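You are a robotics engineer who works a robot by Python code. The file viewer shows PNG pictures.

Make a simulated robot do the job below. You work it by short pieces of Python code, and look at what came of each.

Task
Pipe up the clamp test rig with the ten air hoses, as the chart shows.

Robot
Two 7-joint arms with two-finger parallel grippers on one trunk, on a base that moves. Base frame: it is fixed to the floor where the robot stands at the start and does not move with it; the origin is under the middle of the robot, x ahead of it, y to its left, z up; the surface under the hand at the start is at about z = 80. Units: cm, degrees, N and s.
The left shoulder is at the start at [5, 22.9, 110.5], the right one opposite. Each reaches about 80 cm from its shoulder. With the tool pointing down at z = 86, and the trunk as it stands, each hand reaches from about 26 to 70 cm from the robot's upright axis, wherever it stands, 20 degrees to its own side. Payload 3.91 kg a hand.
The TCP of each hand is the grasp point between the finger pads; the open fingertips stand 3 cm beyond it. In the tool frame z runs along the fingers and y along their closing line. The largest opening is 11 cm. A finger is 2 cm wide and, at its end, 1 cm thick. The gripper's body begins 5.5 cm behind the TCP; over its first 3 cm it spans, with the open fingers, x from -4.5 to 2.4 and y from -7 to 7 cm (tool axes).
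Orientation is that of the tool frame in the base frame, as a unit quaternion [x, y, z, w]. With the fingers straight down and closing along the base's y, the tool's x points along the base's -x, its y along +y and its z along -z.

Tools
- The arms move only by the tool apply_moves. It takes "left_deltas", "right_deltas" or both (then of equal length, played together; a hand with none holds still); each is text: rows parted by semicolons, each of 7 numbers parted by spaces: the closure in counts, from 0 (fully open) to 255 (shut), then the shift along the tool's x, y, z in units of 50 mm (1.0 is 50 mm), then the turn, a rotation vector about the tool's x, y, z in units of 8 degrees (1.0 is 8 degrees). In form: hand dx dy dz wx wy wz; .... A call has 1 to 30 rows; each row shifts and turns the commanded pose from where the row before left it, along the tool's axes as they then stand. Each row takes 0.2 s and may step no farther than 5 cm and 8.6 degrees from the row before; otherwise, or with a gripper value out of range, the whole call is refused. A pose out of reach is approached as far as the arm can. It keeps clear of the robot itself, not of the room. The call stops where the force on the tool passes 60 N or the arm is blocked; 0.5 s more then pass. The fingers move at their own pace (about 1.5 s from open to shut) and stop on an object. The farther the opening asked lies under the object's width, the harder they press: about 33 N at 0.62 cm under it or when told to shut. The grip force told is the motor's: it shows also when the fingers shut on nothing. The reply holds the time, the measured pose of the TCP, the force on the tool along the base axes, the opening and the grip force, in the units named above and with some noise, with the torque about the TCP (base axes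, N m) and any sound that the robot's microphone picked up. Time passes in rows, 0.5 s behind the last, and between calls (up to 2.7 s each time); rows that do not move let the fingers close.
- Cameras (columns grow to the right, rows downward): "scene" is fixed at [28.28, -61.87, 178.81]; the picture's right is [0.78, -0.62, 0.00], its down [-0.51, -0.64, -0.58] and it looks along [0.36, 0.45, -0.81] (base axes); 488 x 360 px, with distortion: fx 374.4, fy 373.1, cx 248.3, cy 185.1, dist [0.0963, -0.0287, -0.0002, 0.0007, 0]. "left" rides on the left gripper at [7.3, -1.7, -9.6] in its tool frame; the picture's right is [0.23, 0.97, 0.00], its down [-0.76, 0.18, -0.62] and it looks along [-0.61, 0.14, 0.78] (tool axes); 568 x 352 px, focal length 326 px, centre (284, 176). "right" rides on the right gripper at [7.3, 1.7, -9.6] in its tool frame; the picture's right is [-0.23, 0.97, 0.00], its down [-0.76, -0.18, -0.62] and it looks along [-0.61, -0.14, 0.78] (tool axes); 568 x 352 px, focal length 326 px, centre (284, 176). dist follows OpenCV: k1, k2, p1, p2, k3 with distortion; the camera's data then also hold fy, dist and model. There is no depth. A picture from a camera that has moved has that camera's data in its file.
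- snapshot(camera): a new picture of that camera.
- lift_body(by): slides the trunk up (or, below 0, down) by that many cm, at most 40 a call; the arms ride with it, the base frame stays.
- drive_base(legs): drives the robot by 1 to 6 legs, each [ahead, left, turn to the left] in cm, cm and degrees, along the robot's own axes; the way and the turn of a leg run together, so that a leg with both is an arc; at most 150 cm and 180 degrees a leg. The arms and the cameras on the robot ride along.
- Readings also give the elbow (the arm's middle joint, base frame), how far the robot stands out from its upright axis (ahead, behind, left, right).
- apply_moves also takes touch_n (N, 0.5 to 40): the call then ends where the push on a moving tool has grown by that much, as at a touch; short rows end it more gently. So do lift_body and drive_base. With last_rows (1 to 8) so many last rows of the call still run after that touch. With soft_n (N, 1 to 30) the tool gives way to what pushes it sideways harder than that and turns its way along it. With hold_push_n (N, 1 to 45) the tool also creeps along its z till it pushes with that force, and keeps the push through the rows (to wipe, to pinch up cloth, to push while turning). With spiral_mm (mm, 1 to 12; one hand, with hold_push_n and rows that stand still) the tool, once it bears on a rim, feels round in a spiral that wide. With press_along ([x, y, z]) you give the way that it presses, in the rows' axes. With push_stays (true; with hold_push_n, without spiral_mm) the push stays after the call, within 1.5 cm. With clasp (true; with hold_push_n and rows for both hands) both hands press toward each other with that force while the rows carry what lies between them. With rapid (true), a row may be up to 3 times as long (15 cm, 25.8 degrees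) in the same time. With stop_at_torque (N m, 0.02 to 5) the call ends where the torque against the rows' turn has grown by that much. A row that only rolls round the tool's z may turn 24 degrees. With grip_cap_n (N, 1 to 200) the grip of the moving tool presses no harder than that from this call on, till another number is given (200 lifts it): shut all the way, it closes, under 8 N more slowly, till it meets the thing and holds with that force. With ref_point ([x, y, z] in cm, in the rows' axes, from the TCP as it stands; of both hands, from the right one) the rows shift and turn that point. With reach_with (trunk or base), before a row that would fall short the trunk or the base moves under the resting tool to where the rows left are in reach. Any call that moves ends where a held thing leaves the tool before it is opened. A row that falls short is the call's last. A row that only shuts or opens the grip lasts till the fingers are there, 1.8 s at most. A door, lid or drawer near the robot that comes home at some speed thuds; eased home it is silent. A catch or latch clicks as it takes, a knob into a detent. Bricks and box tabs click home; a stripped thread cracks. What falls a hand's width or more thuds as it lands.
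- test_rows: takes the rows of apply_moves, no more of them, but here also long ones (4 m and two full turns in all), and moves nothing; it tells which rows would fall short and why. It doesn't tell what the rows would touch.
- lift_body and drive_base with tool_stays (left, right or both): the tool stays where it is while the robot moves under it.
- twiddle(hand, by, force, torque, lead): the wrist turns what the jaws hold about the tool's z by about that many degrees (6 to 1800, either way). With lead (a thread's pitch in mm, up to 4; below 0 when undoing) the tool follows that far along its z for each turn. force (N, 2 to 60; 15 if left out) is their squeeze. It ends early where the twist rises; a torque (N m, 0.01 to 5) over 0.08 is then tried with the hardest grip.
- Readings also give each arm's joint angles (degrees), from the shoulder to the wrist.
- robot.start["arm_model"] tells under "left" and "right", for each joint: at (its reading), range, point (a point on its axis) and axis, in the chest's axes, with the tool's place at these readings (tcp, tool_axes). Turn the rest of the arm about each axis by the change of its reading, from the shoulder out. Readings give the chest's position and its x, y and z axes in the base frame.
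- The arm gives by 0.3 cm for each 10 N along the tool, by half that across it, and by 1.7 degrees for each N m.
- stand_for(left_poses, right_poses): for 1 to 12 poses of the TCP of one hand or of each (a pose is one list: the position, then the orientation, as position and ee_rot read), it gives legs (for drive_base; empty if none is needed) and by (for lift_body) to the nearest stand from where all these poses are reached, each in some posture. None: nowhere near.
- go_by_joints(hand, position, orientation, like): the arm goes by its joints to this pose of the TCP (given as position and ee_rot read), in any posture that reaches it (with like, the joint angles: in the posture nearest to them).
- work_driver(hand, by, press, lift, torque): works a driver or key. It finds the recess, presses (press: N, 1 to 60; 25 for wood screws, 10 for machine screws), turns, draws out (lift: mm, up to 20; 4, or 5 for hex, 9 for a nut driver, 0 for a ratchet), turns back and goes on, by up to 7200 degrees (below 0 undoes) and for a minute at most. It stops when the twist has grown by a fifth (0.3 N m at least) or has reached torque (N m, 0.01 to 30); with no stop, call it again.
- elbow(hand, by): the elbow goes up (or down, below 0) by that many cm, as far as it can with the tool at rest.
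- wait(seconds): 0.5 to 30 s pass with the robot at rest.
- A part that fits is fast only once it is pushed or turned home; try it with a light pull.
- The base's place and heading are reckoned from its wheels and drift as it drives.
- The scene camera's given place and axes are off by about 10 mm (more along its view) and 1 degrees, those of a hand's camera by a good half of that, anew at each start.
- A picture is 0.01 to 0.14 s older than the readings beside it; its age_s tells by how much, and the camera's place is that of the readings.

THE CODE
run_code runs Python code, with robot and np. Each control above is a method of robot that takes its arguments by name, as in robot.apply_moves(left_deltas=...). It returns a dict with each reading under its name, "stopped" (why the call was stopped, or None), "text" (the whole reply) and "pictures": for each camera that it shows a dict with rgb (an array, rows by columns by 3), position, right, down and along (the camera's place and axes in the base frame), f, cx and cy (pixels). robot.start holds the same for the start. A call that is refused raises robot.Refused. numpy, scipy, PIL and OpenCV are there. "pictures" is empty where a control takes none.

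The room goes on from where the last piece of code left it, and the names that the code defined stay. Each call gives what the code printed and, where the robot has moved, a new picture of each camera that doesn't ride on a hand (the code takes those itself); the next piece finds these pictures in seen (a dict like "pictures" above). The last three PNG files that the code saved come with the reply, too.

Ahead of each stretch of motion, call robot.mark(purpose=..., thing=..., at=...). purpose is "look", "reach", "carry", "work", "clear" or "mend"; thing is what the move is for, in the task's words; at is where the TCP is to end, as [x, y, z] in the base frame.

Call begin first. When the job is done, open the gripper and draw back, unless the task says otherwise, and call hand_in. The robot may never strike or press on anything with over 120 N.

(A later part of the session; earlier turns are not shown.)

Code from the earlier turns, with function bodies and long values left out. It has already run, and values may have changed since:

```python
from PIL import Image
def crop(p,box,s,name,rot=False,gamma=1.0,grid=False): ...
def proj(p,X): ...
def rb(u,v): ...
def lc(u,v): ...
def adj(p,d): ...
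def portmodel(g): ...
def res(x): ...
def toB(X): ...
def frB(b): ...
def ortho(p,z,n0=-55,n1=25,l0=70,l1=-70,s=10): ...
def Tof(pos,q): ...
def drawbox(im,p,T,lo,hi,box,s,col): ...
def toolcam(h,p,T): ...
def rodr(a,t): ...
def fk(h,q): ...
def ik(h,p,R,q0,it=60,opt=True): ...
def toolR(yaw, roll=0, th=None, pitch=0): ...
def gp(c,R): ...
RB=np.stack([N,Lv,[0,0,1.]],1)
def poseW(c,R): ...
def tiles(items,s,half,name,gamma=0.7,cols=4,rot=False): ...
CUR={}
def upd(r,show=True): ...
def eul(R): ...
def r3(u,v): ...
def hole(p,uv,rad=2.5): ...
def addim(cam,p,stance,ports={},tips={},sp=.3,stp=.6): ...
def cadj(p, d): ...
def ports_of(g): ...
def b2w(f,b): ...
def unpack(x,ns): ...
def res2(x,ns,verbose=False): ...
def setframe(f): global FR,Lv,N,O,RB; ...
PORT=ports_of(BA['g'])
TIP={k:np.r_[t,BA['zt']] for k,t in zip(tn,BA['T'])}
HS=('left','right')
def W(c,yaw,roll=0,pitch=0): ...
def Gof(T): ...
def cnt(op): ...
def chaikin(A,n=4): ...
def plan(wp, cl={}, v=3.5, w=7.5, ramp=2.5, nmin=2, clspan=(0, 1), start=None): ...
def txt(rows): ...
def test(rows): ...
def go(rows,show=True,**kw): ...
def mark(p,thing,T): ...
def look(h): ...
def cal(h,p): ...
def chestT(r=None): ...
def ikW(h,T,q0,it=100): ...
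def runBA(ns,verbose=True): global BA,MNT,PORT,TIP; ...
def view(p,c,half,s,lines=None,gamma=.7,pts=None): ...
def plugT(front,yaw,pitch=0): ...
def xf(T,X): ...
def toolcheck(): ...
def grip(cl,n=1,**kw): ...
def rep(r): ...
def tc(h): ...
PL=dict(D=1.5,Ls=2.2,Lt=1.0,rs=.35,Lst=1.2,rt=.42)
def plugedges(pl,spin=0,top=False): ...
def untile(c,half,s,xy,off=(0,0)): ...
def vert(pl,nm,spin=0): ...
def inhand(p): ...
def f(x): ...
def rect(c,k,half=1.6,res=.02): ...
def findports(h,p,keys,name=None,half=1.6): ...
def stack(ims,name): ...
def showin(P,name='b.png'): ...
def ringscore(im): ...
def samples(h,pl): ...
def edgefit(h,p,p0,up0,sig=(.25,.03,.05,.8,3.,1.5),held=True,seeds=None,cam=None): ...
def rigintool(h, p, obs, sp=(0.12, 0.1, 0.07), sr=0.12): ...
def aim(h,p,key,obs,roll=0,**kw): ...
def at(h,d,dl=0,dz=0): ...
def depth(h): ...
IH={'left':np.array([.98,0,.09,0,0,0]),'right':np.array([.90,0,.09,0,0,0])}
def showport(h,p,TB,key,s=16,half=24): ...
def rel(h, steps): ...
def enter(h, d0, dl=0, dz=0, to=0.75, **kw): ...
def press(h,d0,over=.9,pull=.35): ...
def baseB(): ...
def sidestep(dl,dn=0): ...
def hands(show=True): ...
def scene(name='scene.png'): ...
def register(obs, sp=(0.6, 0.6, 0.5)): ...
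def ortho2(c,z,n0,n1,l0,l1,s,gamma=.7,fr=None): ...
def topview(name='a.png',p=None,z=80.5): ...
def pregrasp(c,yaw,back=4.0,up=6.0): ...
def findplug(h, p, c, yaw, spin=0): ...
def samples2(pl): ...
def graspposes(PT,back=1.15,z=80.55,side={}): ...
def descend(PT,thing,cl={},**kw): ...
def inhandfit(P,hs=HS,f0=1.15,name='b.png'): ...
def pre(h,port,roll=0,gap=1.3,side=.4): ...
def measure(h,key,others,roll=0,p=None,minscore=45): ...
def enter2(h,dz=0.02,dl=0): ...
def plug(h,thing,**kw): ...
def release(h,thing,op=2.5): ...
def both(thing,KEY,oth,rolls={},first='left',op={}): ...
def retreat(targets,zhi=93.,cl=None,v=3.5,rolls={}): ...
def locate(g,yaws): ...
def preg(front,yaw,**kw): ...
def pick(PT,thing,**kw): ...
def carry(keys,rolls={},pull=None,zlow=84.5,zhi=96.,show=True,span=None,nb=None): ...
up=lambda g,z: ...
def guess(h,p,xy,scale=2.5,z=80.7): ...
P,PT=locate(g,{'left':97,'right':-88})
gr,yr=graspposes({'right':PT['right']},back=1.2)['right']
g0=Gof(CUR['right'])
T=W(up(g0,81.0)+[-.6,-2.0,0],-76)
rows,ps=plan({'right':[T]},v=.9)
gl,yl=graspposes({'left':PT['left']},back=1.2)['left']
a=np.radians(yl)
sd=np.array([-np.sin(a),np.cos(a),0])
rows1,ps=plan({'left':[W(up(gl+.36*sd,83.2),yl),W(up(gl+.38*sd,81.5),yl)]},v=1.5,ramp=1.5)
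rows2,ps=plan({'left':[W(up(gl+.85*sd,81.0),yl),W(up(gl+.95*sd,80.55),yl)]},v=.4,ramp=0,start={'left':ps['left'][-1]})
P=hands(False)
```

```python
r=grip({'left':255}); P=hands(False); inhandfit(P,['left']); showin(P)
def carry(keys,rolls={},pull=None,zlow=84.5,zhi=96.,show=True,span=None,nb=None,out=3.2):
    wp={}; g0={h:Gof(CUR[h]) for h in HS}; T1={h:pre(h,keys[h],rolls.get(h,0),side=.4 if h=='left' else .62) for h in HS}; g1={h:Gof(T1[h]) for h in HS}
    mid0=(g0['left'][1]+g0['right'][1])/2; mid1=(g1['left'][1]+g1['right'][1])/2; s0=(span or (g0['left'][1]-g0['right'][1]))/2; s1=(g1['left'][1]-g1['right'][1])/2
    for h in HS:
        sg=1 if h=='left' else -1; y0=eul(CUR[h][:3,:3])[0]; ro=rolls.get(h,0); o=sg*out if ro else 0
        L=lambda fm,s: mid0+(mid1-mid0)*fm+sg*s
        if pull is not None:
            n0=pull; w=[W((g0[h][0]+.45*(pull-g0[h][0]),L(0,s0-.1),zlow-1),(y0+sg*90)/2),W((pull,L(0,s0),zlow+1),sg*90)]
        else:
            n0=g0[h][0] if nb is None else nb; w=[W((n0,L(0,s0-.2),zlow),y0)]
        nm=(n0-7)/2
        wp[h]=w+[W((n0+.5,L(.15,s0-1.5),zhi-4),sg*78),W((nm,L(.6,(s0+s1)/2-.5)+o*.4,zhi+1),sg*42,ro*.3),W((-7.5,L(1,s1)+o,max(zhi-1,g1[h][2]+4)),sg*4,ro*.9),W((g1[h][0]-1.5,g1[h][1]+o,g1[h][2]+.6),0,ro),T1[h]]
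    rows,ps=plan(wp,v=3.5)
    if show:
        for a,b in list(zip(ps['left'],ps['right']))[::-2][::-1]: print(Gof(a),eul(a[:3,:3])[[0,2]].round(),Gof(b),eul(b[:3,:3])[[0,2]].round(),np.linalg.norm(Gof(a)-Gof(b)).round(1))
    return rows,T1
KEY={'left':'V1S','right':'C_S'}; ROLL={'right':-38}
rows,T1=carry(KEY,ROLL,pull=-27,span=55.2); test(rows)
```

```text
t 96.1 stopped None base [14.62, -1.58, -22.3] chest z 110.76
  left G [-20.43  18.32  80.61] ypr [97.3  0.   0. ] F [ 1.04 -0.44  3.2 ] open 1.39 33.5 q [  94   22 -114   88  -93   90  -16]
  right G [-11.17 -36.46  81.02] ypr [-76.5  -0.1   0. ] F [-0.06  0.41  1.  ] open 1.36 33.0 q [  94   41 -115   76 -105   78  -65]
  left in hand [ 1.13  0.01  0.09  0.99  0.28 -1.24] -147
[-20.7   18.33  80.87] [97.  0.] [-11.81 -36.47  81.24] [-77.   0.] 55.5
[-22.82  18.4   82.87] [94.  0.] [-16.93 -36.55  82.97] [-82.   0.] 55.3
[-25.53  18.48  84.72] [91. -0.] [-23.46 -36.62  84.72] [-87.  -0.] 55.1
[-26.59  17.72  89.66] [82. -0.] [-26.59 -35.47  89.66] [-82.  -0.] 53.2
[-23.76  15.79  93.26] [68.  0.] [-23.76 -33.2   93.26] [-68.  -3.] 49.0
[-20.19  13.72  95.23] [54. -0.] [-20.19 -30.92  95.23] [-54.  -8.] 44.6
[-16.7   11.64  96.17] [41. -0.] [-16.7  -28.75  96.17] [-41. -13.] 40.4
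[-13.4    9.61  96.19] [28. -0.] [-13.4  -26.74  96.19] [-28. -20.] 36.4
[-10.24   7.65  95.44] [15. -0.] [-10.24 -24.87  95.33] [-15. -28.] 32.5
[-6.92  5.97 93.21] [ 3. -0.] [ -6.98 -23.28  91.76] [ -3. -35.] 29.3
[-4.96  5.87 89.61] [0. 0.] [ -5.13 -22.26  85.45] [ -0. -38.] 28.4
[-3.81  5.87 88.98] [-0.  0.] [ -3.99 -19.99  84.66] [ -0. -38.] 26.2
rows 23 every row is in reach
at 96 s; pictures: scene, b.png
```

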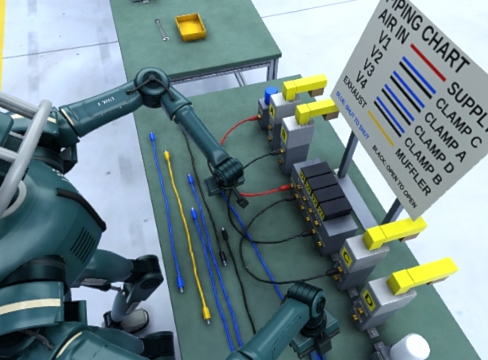

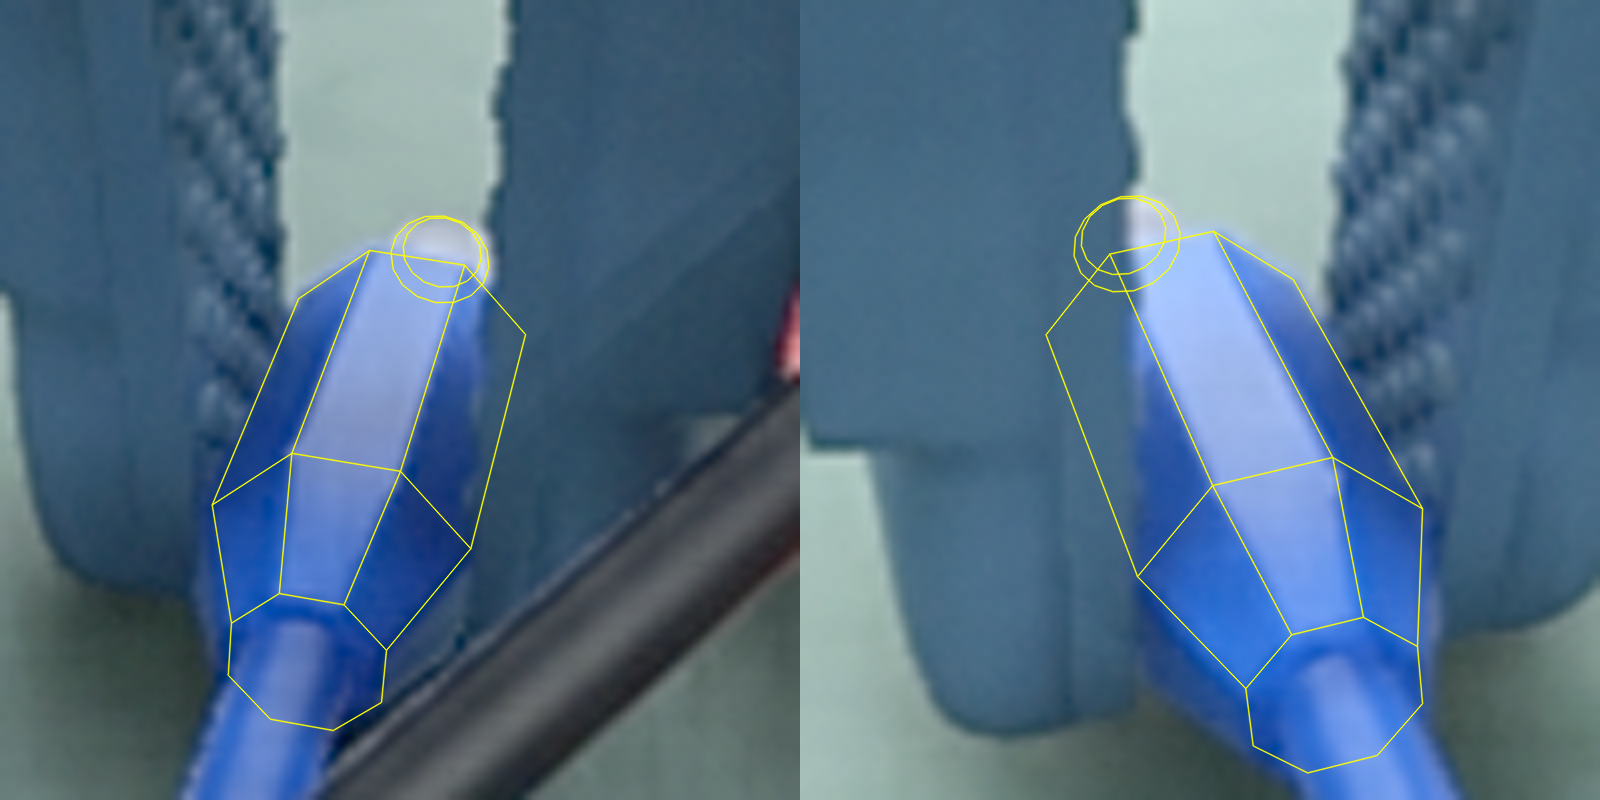

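```python
IH['left'][3:]*=.3; IH['right'][3:]*=.3
mark('carry','blue hose',T1['left']); r=go(rows); P=hands(); Sx=scene()
```

```text
t 101.2 stopped None base [14.62, -1.58, -22.3] chest z 110.68
  left G [-3.72  5.79 88.87] ypr [ 0.4  0.1 -0.3] F [0.35 0.47 0.9 ] open 1.39 32.5 q [  96   12 -104   68 -101   68 -120]
  right G [ -4.05 -20.    84.67] ypr [  0.3  -0.2 -37.9] F [ 0.17 -0.15  0.2 ] open 1.36 32.9 q [  81   46  -94   71  -62   42 -163]
at 101 s; pictures: scene, left.png, right.png, scene.png
```

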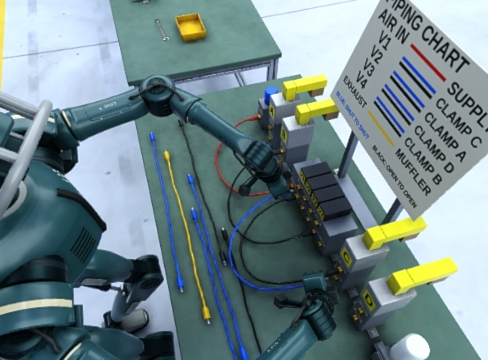

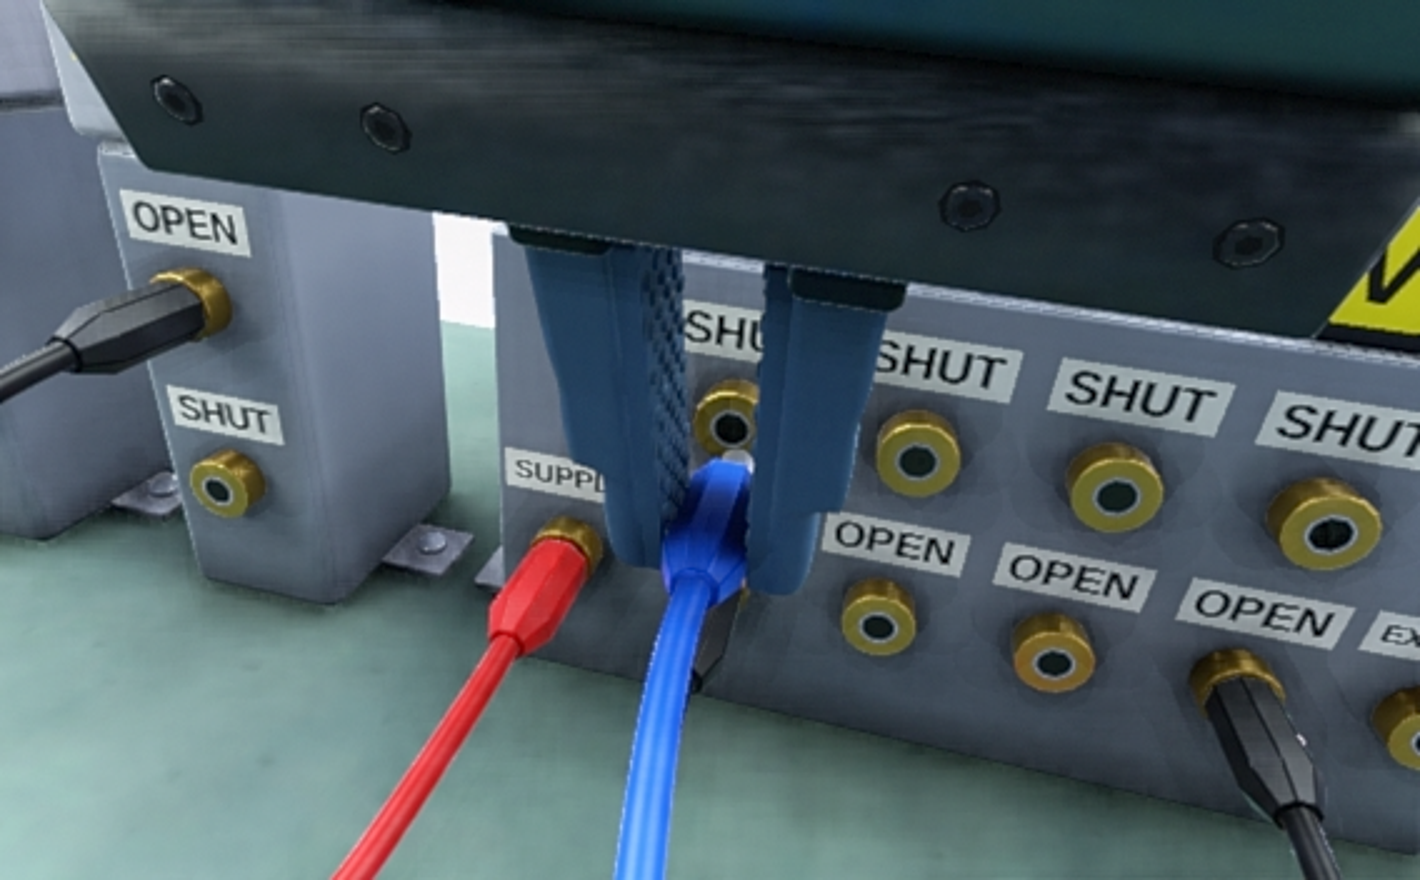

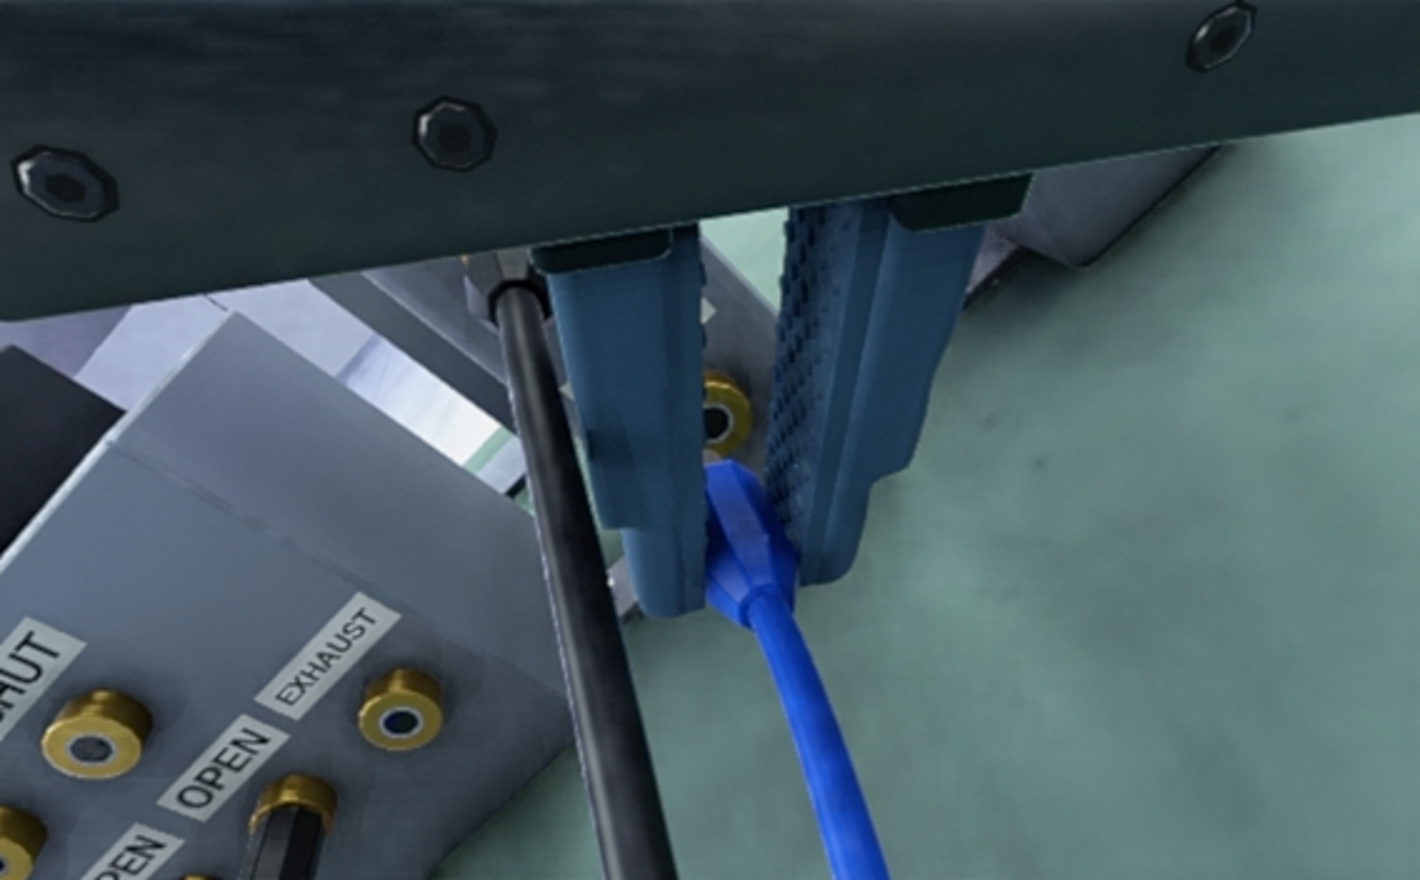

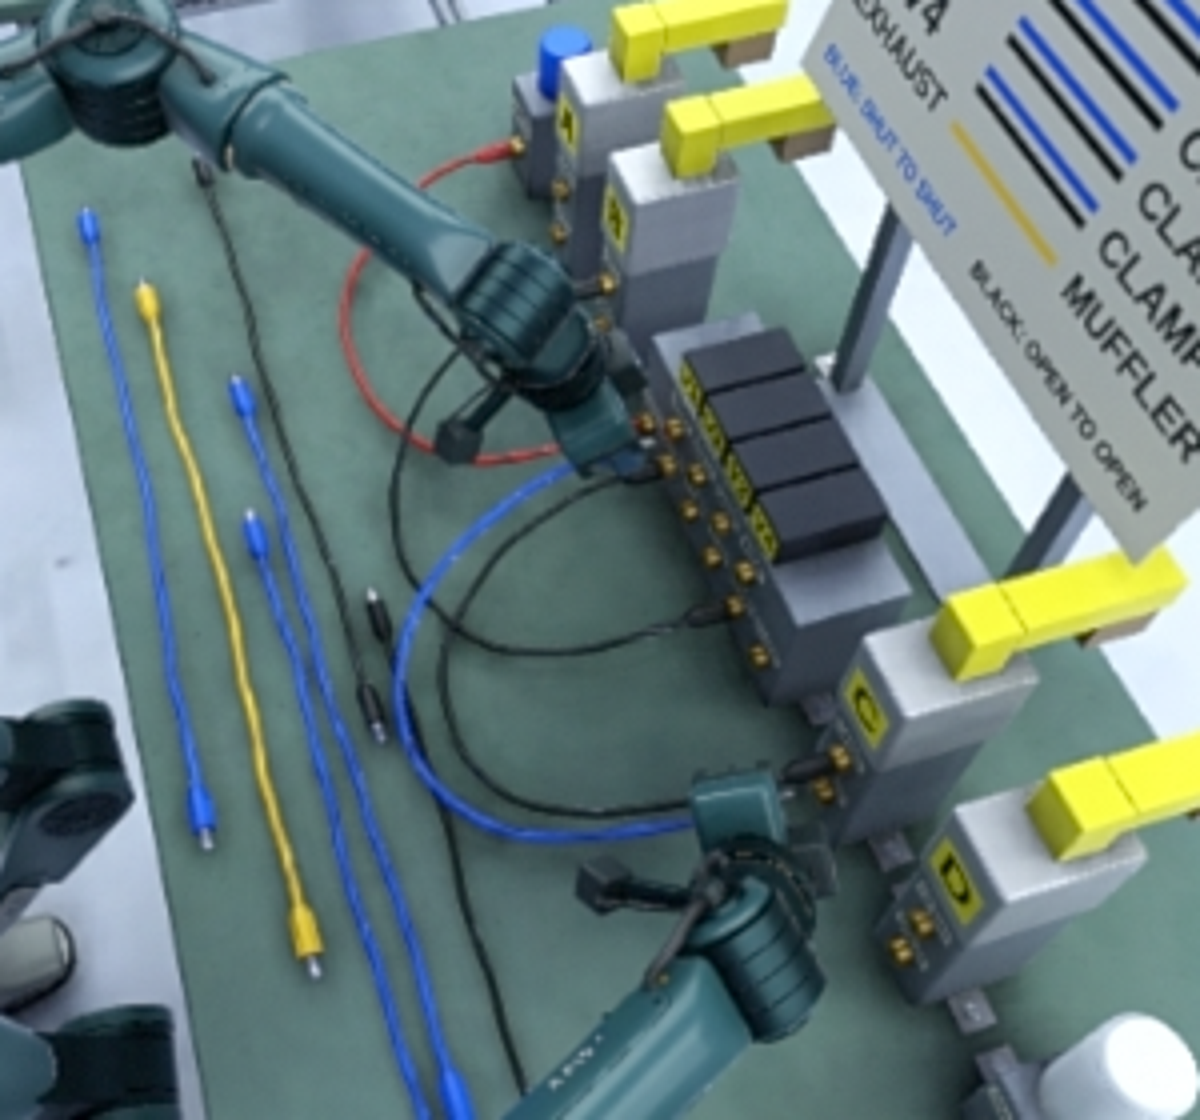

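```python
a,oL=measure('left','V1S',['V2S','V3S','V4S','V2O','B_S'],p=P['left']); b,oR=measure('right','C_S',['EXH','V4S'],roll=-38,p=P['right'],minscore=35)
stack([a,b],'a.png'); showin(P)
test(plan({'right':[at('right',0),at('right',2.2)]},v=.5)[0])
```

```text
left V1S offset l,z [0.   0.04] score 64
  left V2S offset l,z [-0.02  0.04] score 77
  left V3S offset l,z [-0.04  0.04] score 89
  left V4S offset l,z [-0.06  0.04] score 113
  left V2O offset l,z [-0.04  0.04] score 97
  left B_S offset l,z [-0.06  0.04] score 97
  left fit [ 0.03 -0.02 -0.04  0.01  0.14  0.02] res px [-0.4 -0.1 -0.1 -0.   0.   0.   0.1  0.1  0.1 -0.   0.2  0. ]
  left V1S tip from port (n,l,z) [-1.28 -0.42 -0.09] axis [1.   0.01 0.  ]
  right C_S offset l,z [ 0.04 -0.12] score 40
  right EXH offset l,z [ 0.08 -0.08] score 94
  right V4S offset l,z [ 0.02 -0.08] score 80
  right fit [ 0.02 -0.05  0.08 -0.03  0.06 -0.1 ] res px [ 0.2  0.  -0.5  0.2  0.2 -0.2]
  right C_S tip from port (n,l,z) [-1.36  0.45  0.25] axis [1.   0.01 0.  ]
rows 10 every row is in reach
at 101 s; pictures: scene, b.png
```

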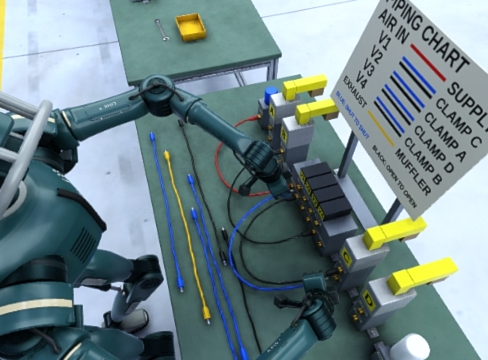

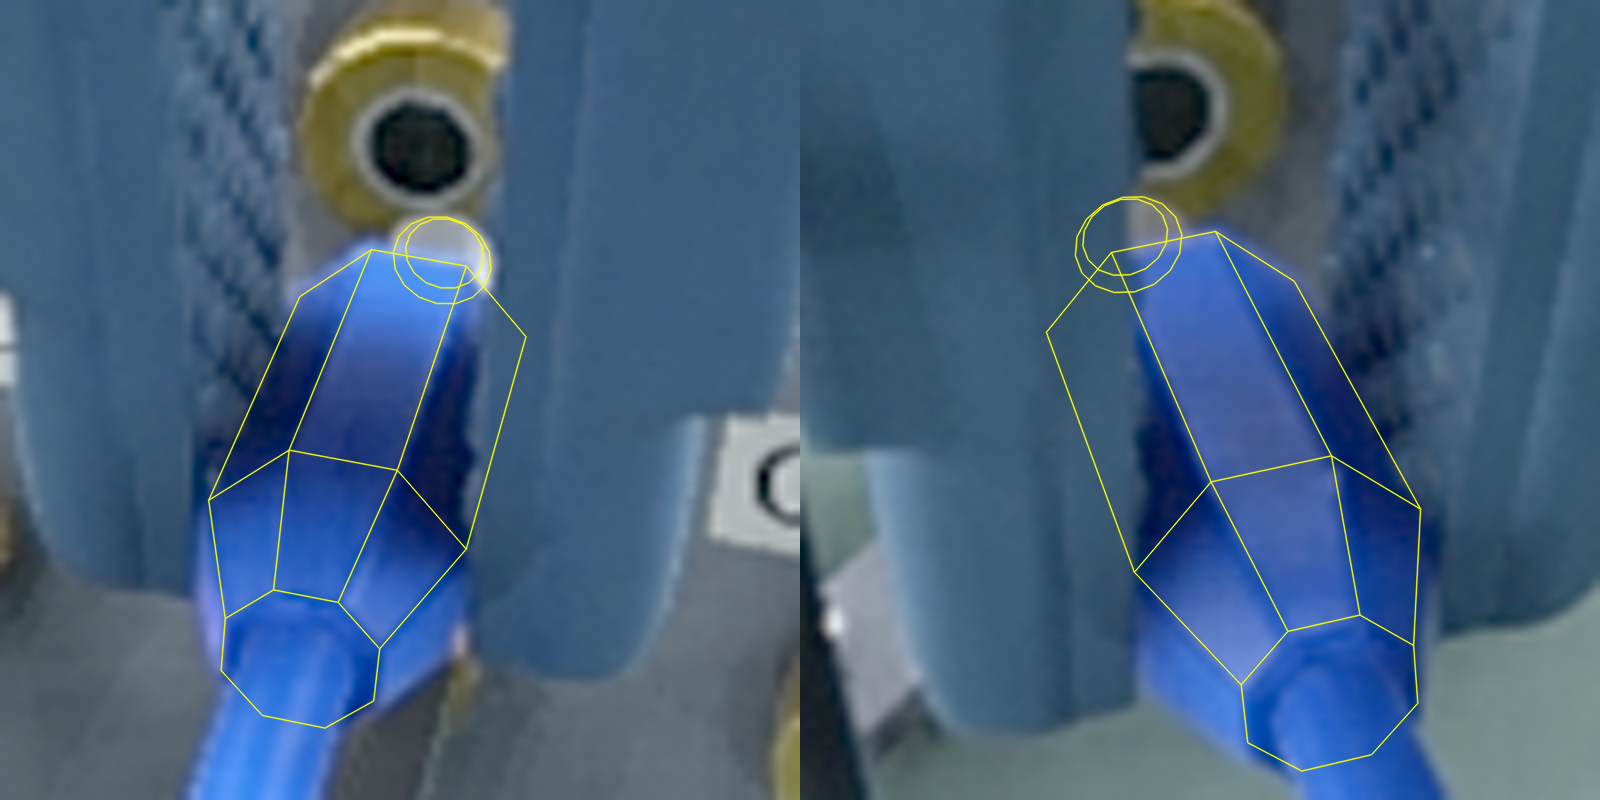

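```python
measure.__defaults__=(0,None,36)
ok=both('blue hose',KEY,{'left':['V2S','V3S','V2O','B_S'],'right':['EXH','V4S']},ROLL,op={'right':1.95}); print(ok)
```

```text
left V1S offset l,z [0.   0.04] score 65
  left V2S offset l,z [-0.02  0.04] score 79
  left V3S offset l,z [-0.04  0.04] score 91
  left V2O offset l,z [-0.04  0.04] score 99
  left B_S offset l,z [-0.06  0.04] score 99
  left fit [ 0.01 -0.01 -0.03  0.01  0.1   0.03] res px [-0.4 -0.1 -0.1 -0.   0.2  0.1  0.2  0.   0.2  0. ]
  left V1S tip from port (n,l,z) [-1.29 -0.42 -0.09] axis [1.   0.01 0.  ]
t 103.0 stopped None base [14.62, -1.58, -22.3] chest z 110.68
  left G [-2.04  6.25 89.07] ypr [-0.3 -0.3  0.3] F [-2.3   0.36  0.8 ] open 1.39 33.6 q [  95   10 -103   61  -99   67 -126]
  right G [ -4.06 -19.96  84.66] ypr [  0.4  -0.1 -37.7] F [ 0.56  0.22 -0.6 ] open 1.36 33.0 q [  81   46  -94   71  -62   42 -163]
  depth [0.39 0.02 0.1 ]
t 105.3 stopped None base [14.64, -1.59, -22.3] chest z 110.62
  left G [-1.39  6.28 89.06] ypr [-0.3  0.5  0.5] F [10.2  -0.95 -0.2 ] open 1.38 32.9 q [  95   10 -103   60 -100   66 -126]
  right G [ -3.95 -19.91  84.5 ] ypr [  0.4  -0.2 -38. ] F [ 0.31  0.56 -0.1 ] open 1.36 33.5 q [  81   46  -94   71  -62   42 -163]
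   ['heard: snap']
  depth [1.04 0.05 0.11] latched True
  right C_S offset l,z [ 0.04 -0.1 ] score 43
  right EXH offset l,z [ 0.1  -0.08] score 98
  right V4S offset l,z [ 0.02 -0.08] score 95
  right fit [ 0.01 -0.06  0.06 -0.04  0.07 -0.07] res px [ 0.2 -0.1 -0.6  0.4  0.3 -0.3]
  right C_S tip from port (n,l,z) [-1.36  0.49  0.21] axis [1.   0.01 0.  ]
t 108.7 stopped stopped in row 7 (right hand): the force on the tool changed by as much as was asked; the commanded pose now lies on the row's line, as far along as the tool got base [14.62, -1.58, -22.3] chest z 110.56
  left G [-1.39  6.27 89.06] ypr [-0.3  0.5  0.5] F [ 0.34 -0.3   0.4 ] open 2.45 0.1 q [  94   10 -103   60 -100   66 -126]
  right G [ -2.47 -20.37  84.44] ypr [ -0.1  -0.1 -37.8] F [-0.22  0.02  0.3 ] open 1.36 33.3 q [  80   44  -93   66  -61   44 -166]
  depth [0.19 0.13 0.14]
stopped at the rim
False
at 109 s; pictures: scene, a.png, b.png
```

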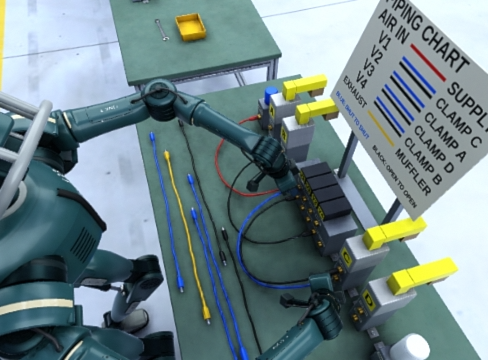

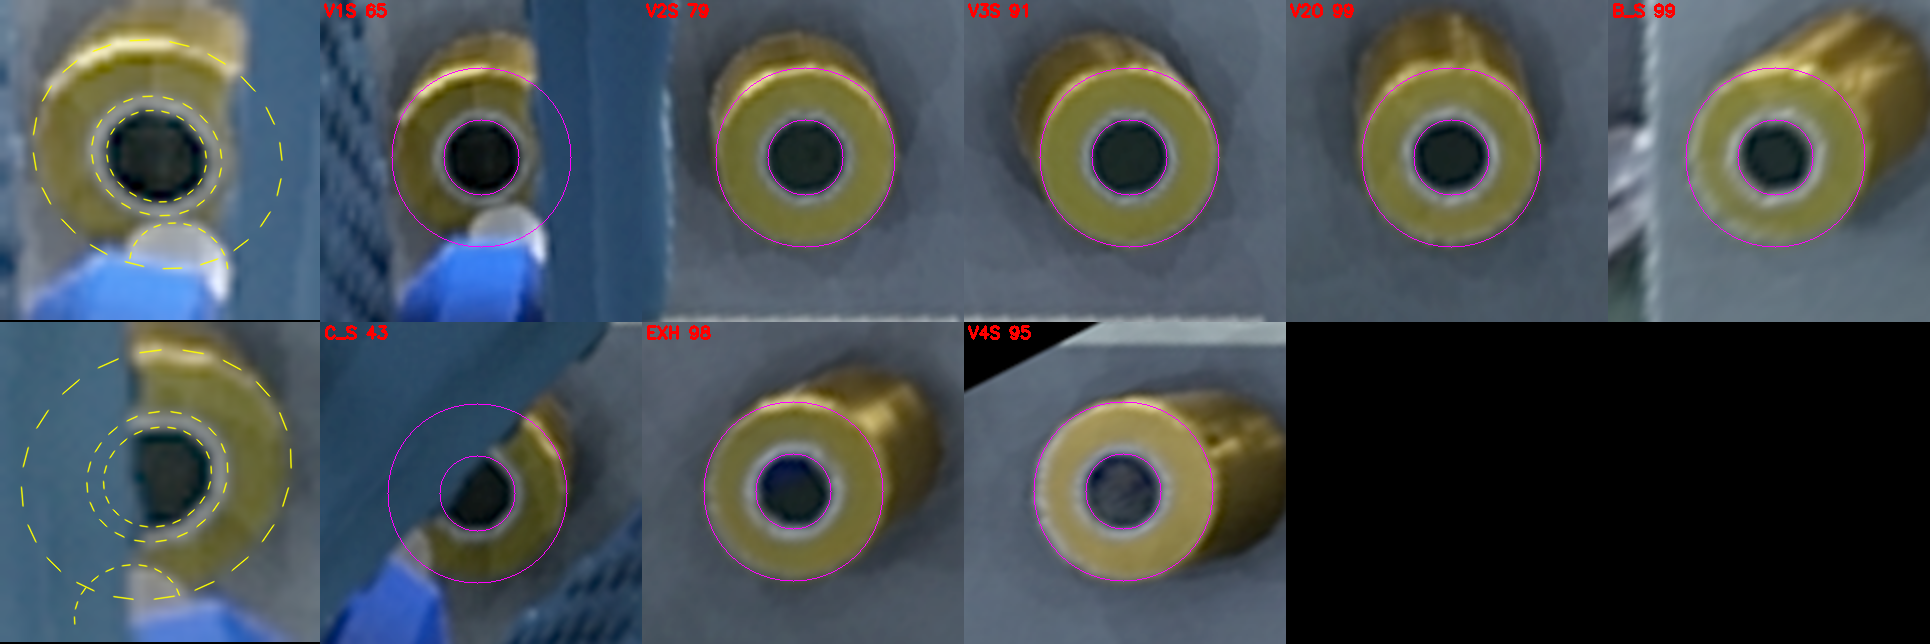

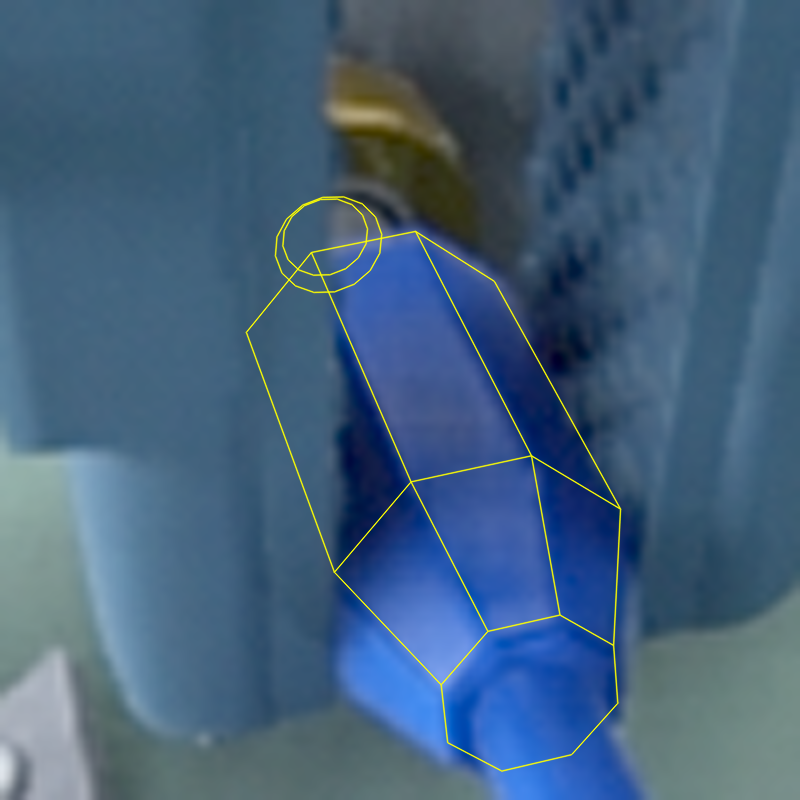

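```python
p=look('right'); o,im=findports('right',p,['EXH','V4S']); TB=rigintool('right',p,o,sp=(.15,.15,.1)); tip=xf(inhand(IH['right']),[PL['Lst'],0,0]); print(xf(np.linalg.inv(TB),tip)-PORT['C_S'])
Image.fromarray(np.hstack([showport('right',p,TB,'C_S',16),view(p,proj(tc('right'),xf(TB,PORT['C_S'])),24,16,gamma=.45)])).save('a.png')
```

```text
right EXH offset l,z [-0.04 -0.04] score 104
  right V4S offset l,z [-0.14 -0.1 ] score 92
  right fit [-0.18 -0.13  0.12 -0.02  0.08 -0.03] res px [-0.2  0.2  0.2 -0.2]
[0.06 0.   0.08]
at 109 s; pictures: a.png
```

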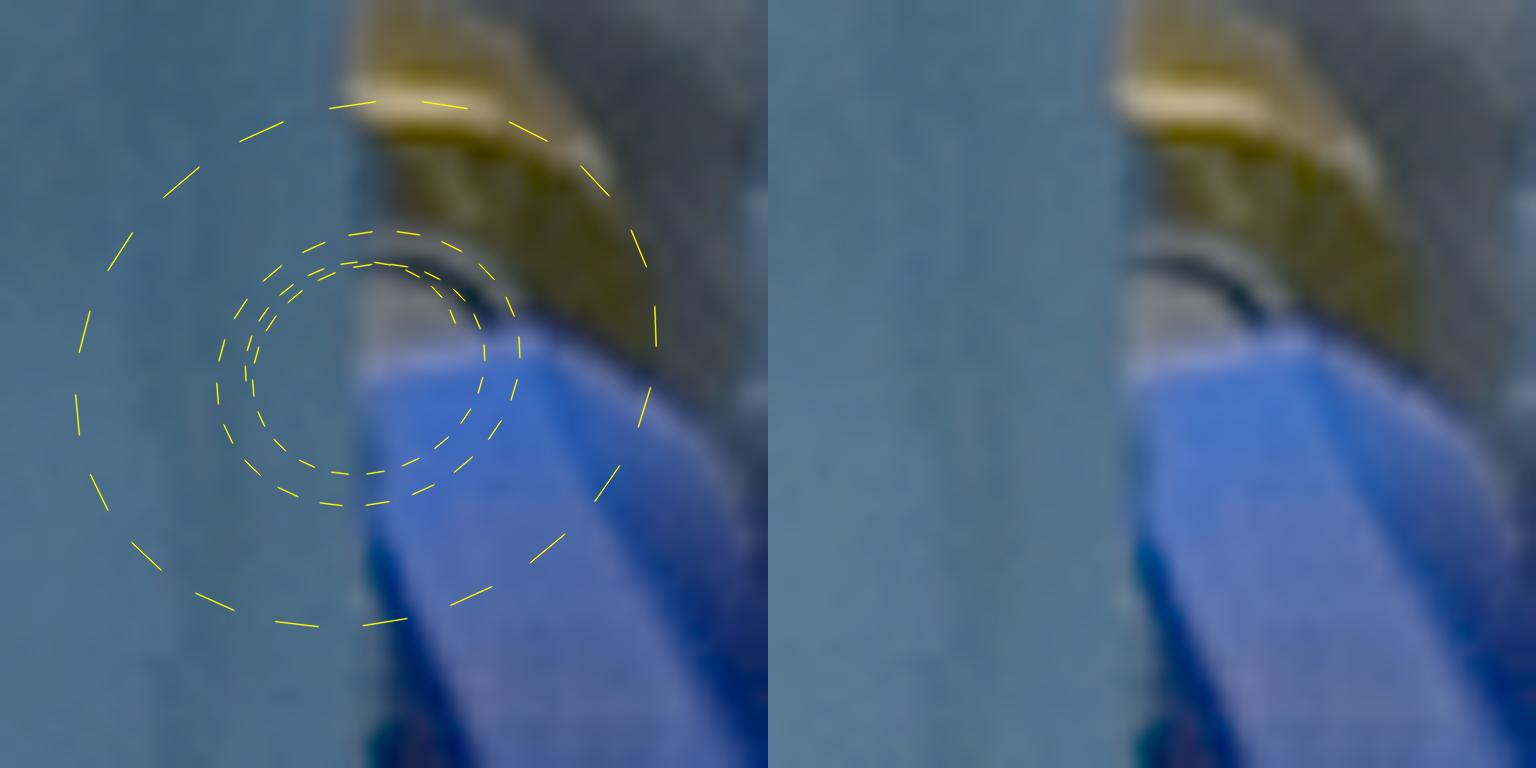

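```python
ty=RB.T@CUR['right'][:3,1]
mark('work','blue hose',at('right',1.25))
r=go({'right':rel('right',[tuple(-.09*ty),(0,0,0)]+[(.2,0,0)]*4)},touch_n=9); print(depth('right'),r['right_wrist_torque'])
showin({'right':look('right')})
```

```text
t 110.2 stopped None base [14.62, -1.58, -22.3] chest z 110.74
  left G [-1.39  6.27 89.07] ypr [-0.3  0.7  0.4] F [-0.39  0.7  -0.2 ] open 2.45 0.0 q [  94   10 -103   60 -100   66 -126]
  right G [ -2.   -20.48  84.43] ypr [ -0.   -0.3 -37.8] F [-5.76  0.91  2.6 ] open 1.36 33.0 q [  79   42  -92   63  -60   45 -167]
[0.66 0.02 0.12] [0.05, 0.02, 0.09]
at 110 s; pictures: scene, b.png
```

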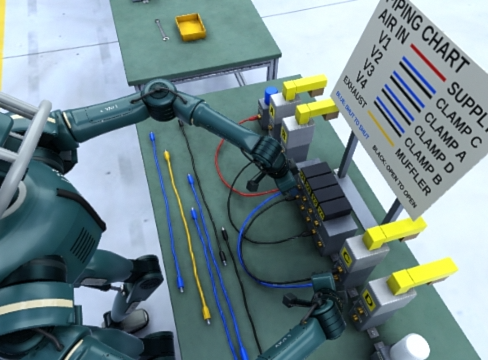

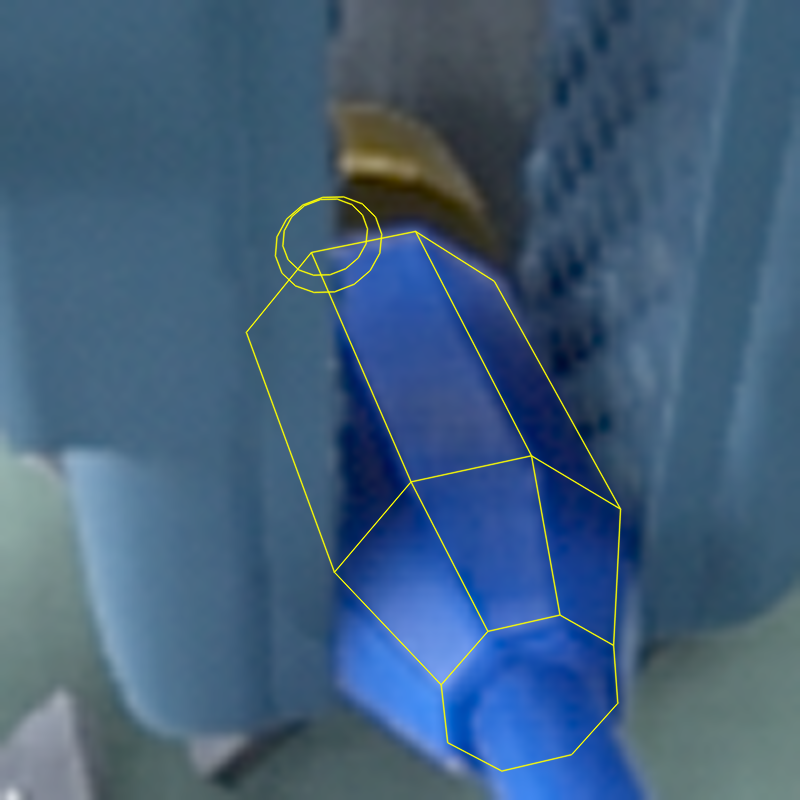

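```python
ok=press('right',.8)
if ok: release('right','blue hose',1.95)
P=hands(False); Image.fromarray(np.hstack([view(P[h],proj(tc(h),[0,0,2.2]),70,5,gamma=.6) for h in HS])).save('b.png'); topview('c.png')
```

```text
t 112.7 stopped None base [14.63, -1.58, -22.3] chest z 110.68
  left G [-1.21  6.22 89.02] ypr [-0.3  0.5  0.5] F [-0.01 -1.3   0.6 ] open 2.45 0.0 q [  94   10 -103   60 -100   66 -126]
  right G [ -1.32 -20.52  84.36] ypr [ -0.5   0.2 -37.9] F [7.98 1.07 1.4 ] open 1.36 33.3 q [  79   42  -91   62  -61   44 -167]
   ['heard: snap']
  depth [ 1.34 -0.03  0.07] latched True
at 114 s; pictures: scene, b.png, c.png
```

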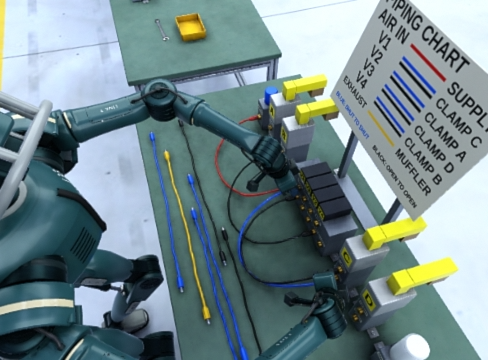

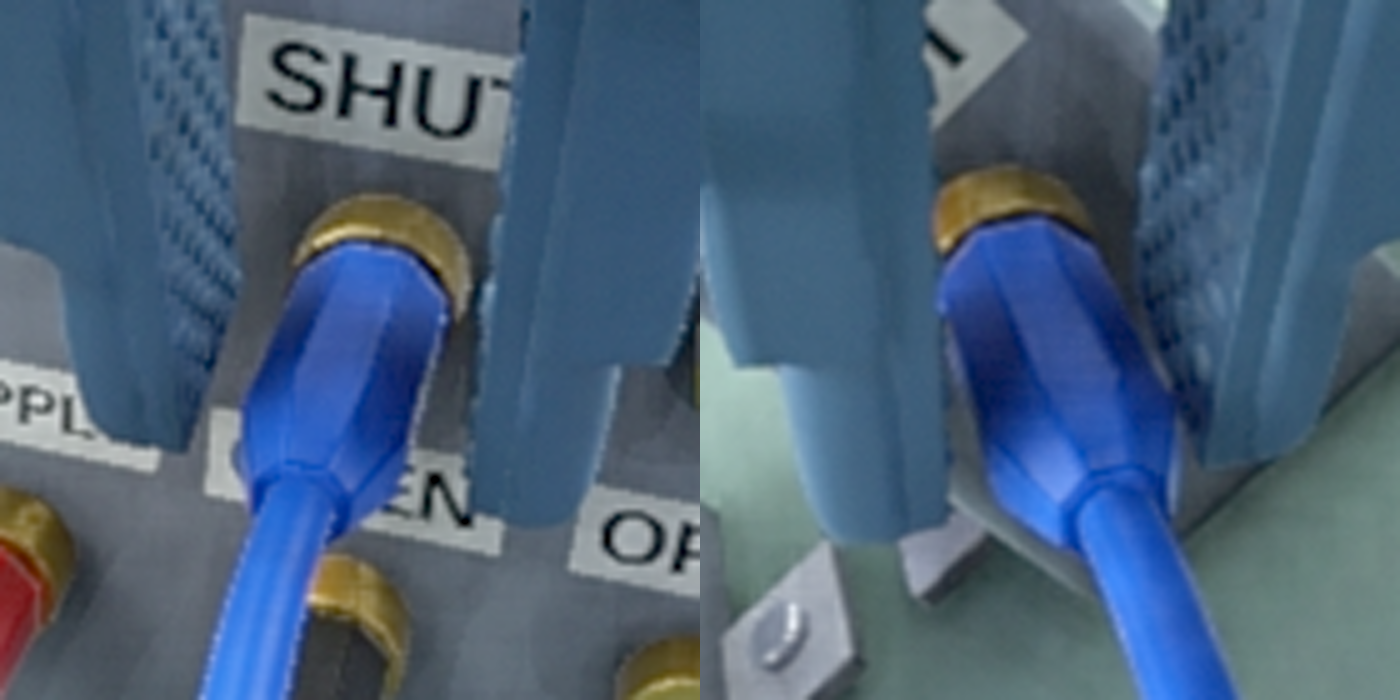

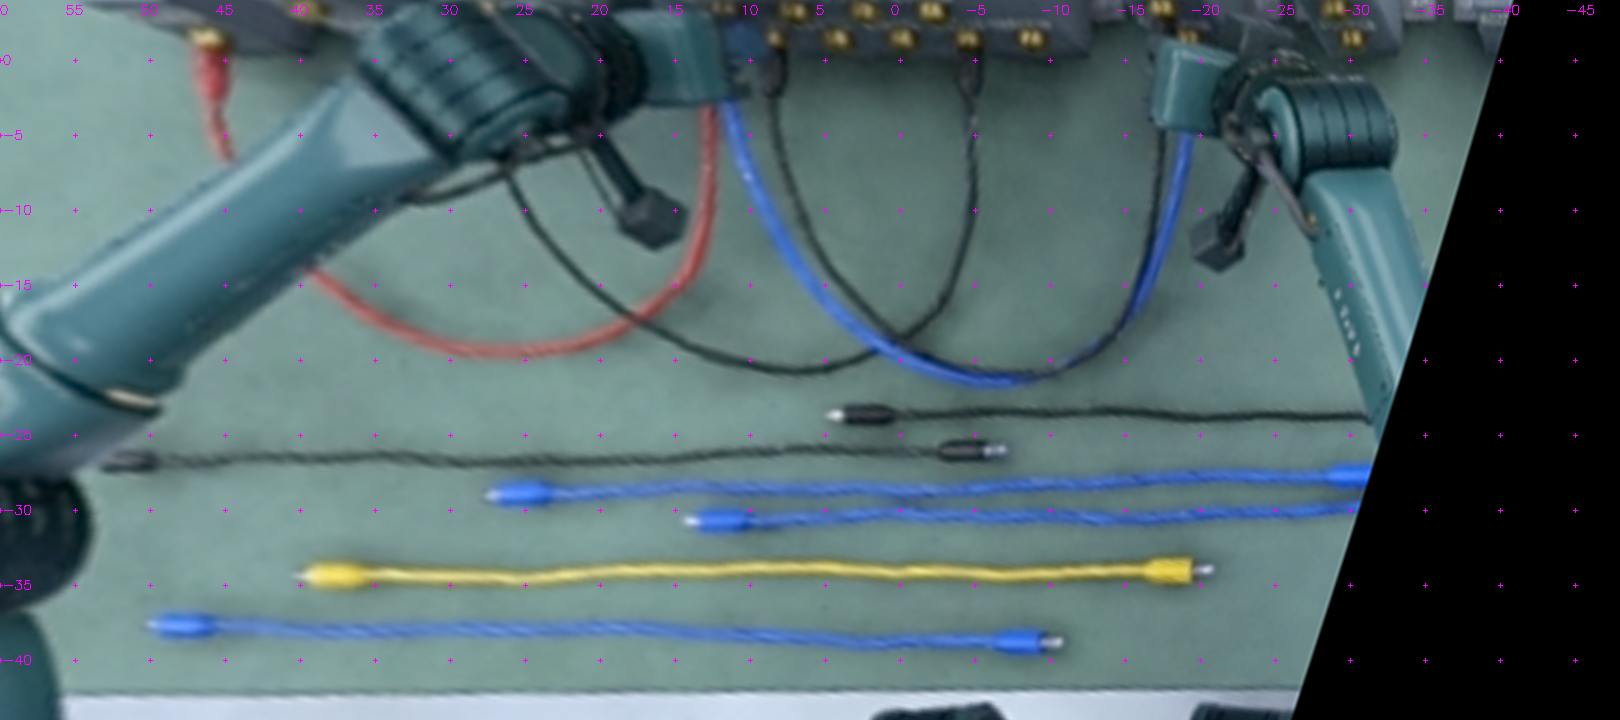

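```python
def fronts(k,yl=90,yr=-90):
    return {'left':(TIP[k+'L'][0],TIP[k+'L'][1]-1.35),'right':(TIP[k+'R'][0],TIP[k+'R'][1]+1.35)},{'left':yl,'right':yr}
g,yw=fronts('blue2',90,-89)
tg={h:preg((g[h][0]+.3,g[h][1]),yw[h]) for h in HS}; rows=retreat(tg,zhi=93)
if test(rows):
    mark('reach','blue hose',tg['left']); r=go(rows); P,PT=locate(g,yw)
    def gaps(P,PT,name='c.png'):
        ims=[]
        for h in PT:
            c=toB(PT[h][:3,3]); sg=1 if h=='left' else -1; n0=np.round(c[0]); l0=np.round(c[1]-sg*1)
            ims.append(ortho2(cal(h,P[h]),80.3,n0-5,n0+5,l0+5,l0-5,70))
        stack([np.hstack(ims)],name)
    gaps(P,PT)
```

```text
rows 17 every row is in reach
t 117.7 stopped None base [14.62, -1.58, -22.3] chest z 110.54
  left G [-28.46  21.26  86.51] ypr [90.   0.2  0.1] F [ 0.3 -0.2  0.3] open 2.57 0.0 q [ 101   35 -110  115  -92   97  -11]
  right G [-27.59 -26.68  86.72] ypr [-88.7  -0.    0.4] F [ 0.54  0.   -0.6 ] open 2.53 0.1 q [ 105   47 -115  117  -97   95  -24]
  left plug front [-28.62  26.21  90.97  -0.35] score -131
  right plug front [-27.68 -31.77 -88.68  -1.4 ] score -131
at 118 s; pictures: scene, a.png, b.png, c.png
```

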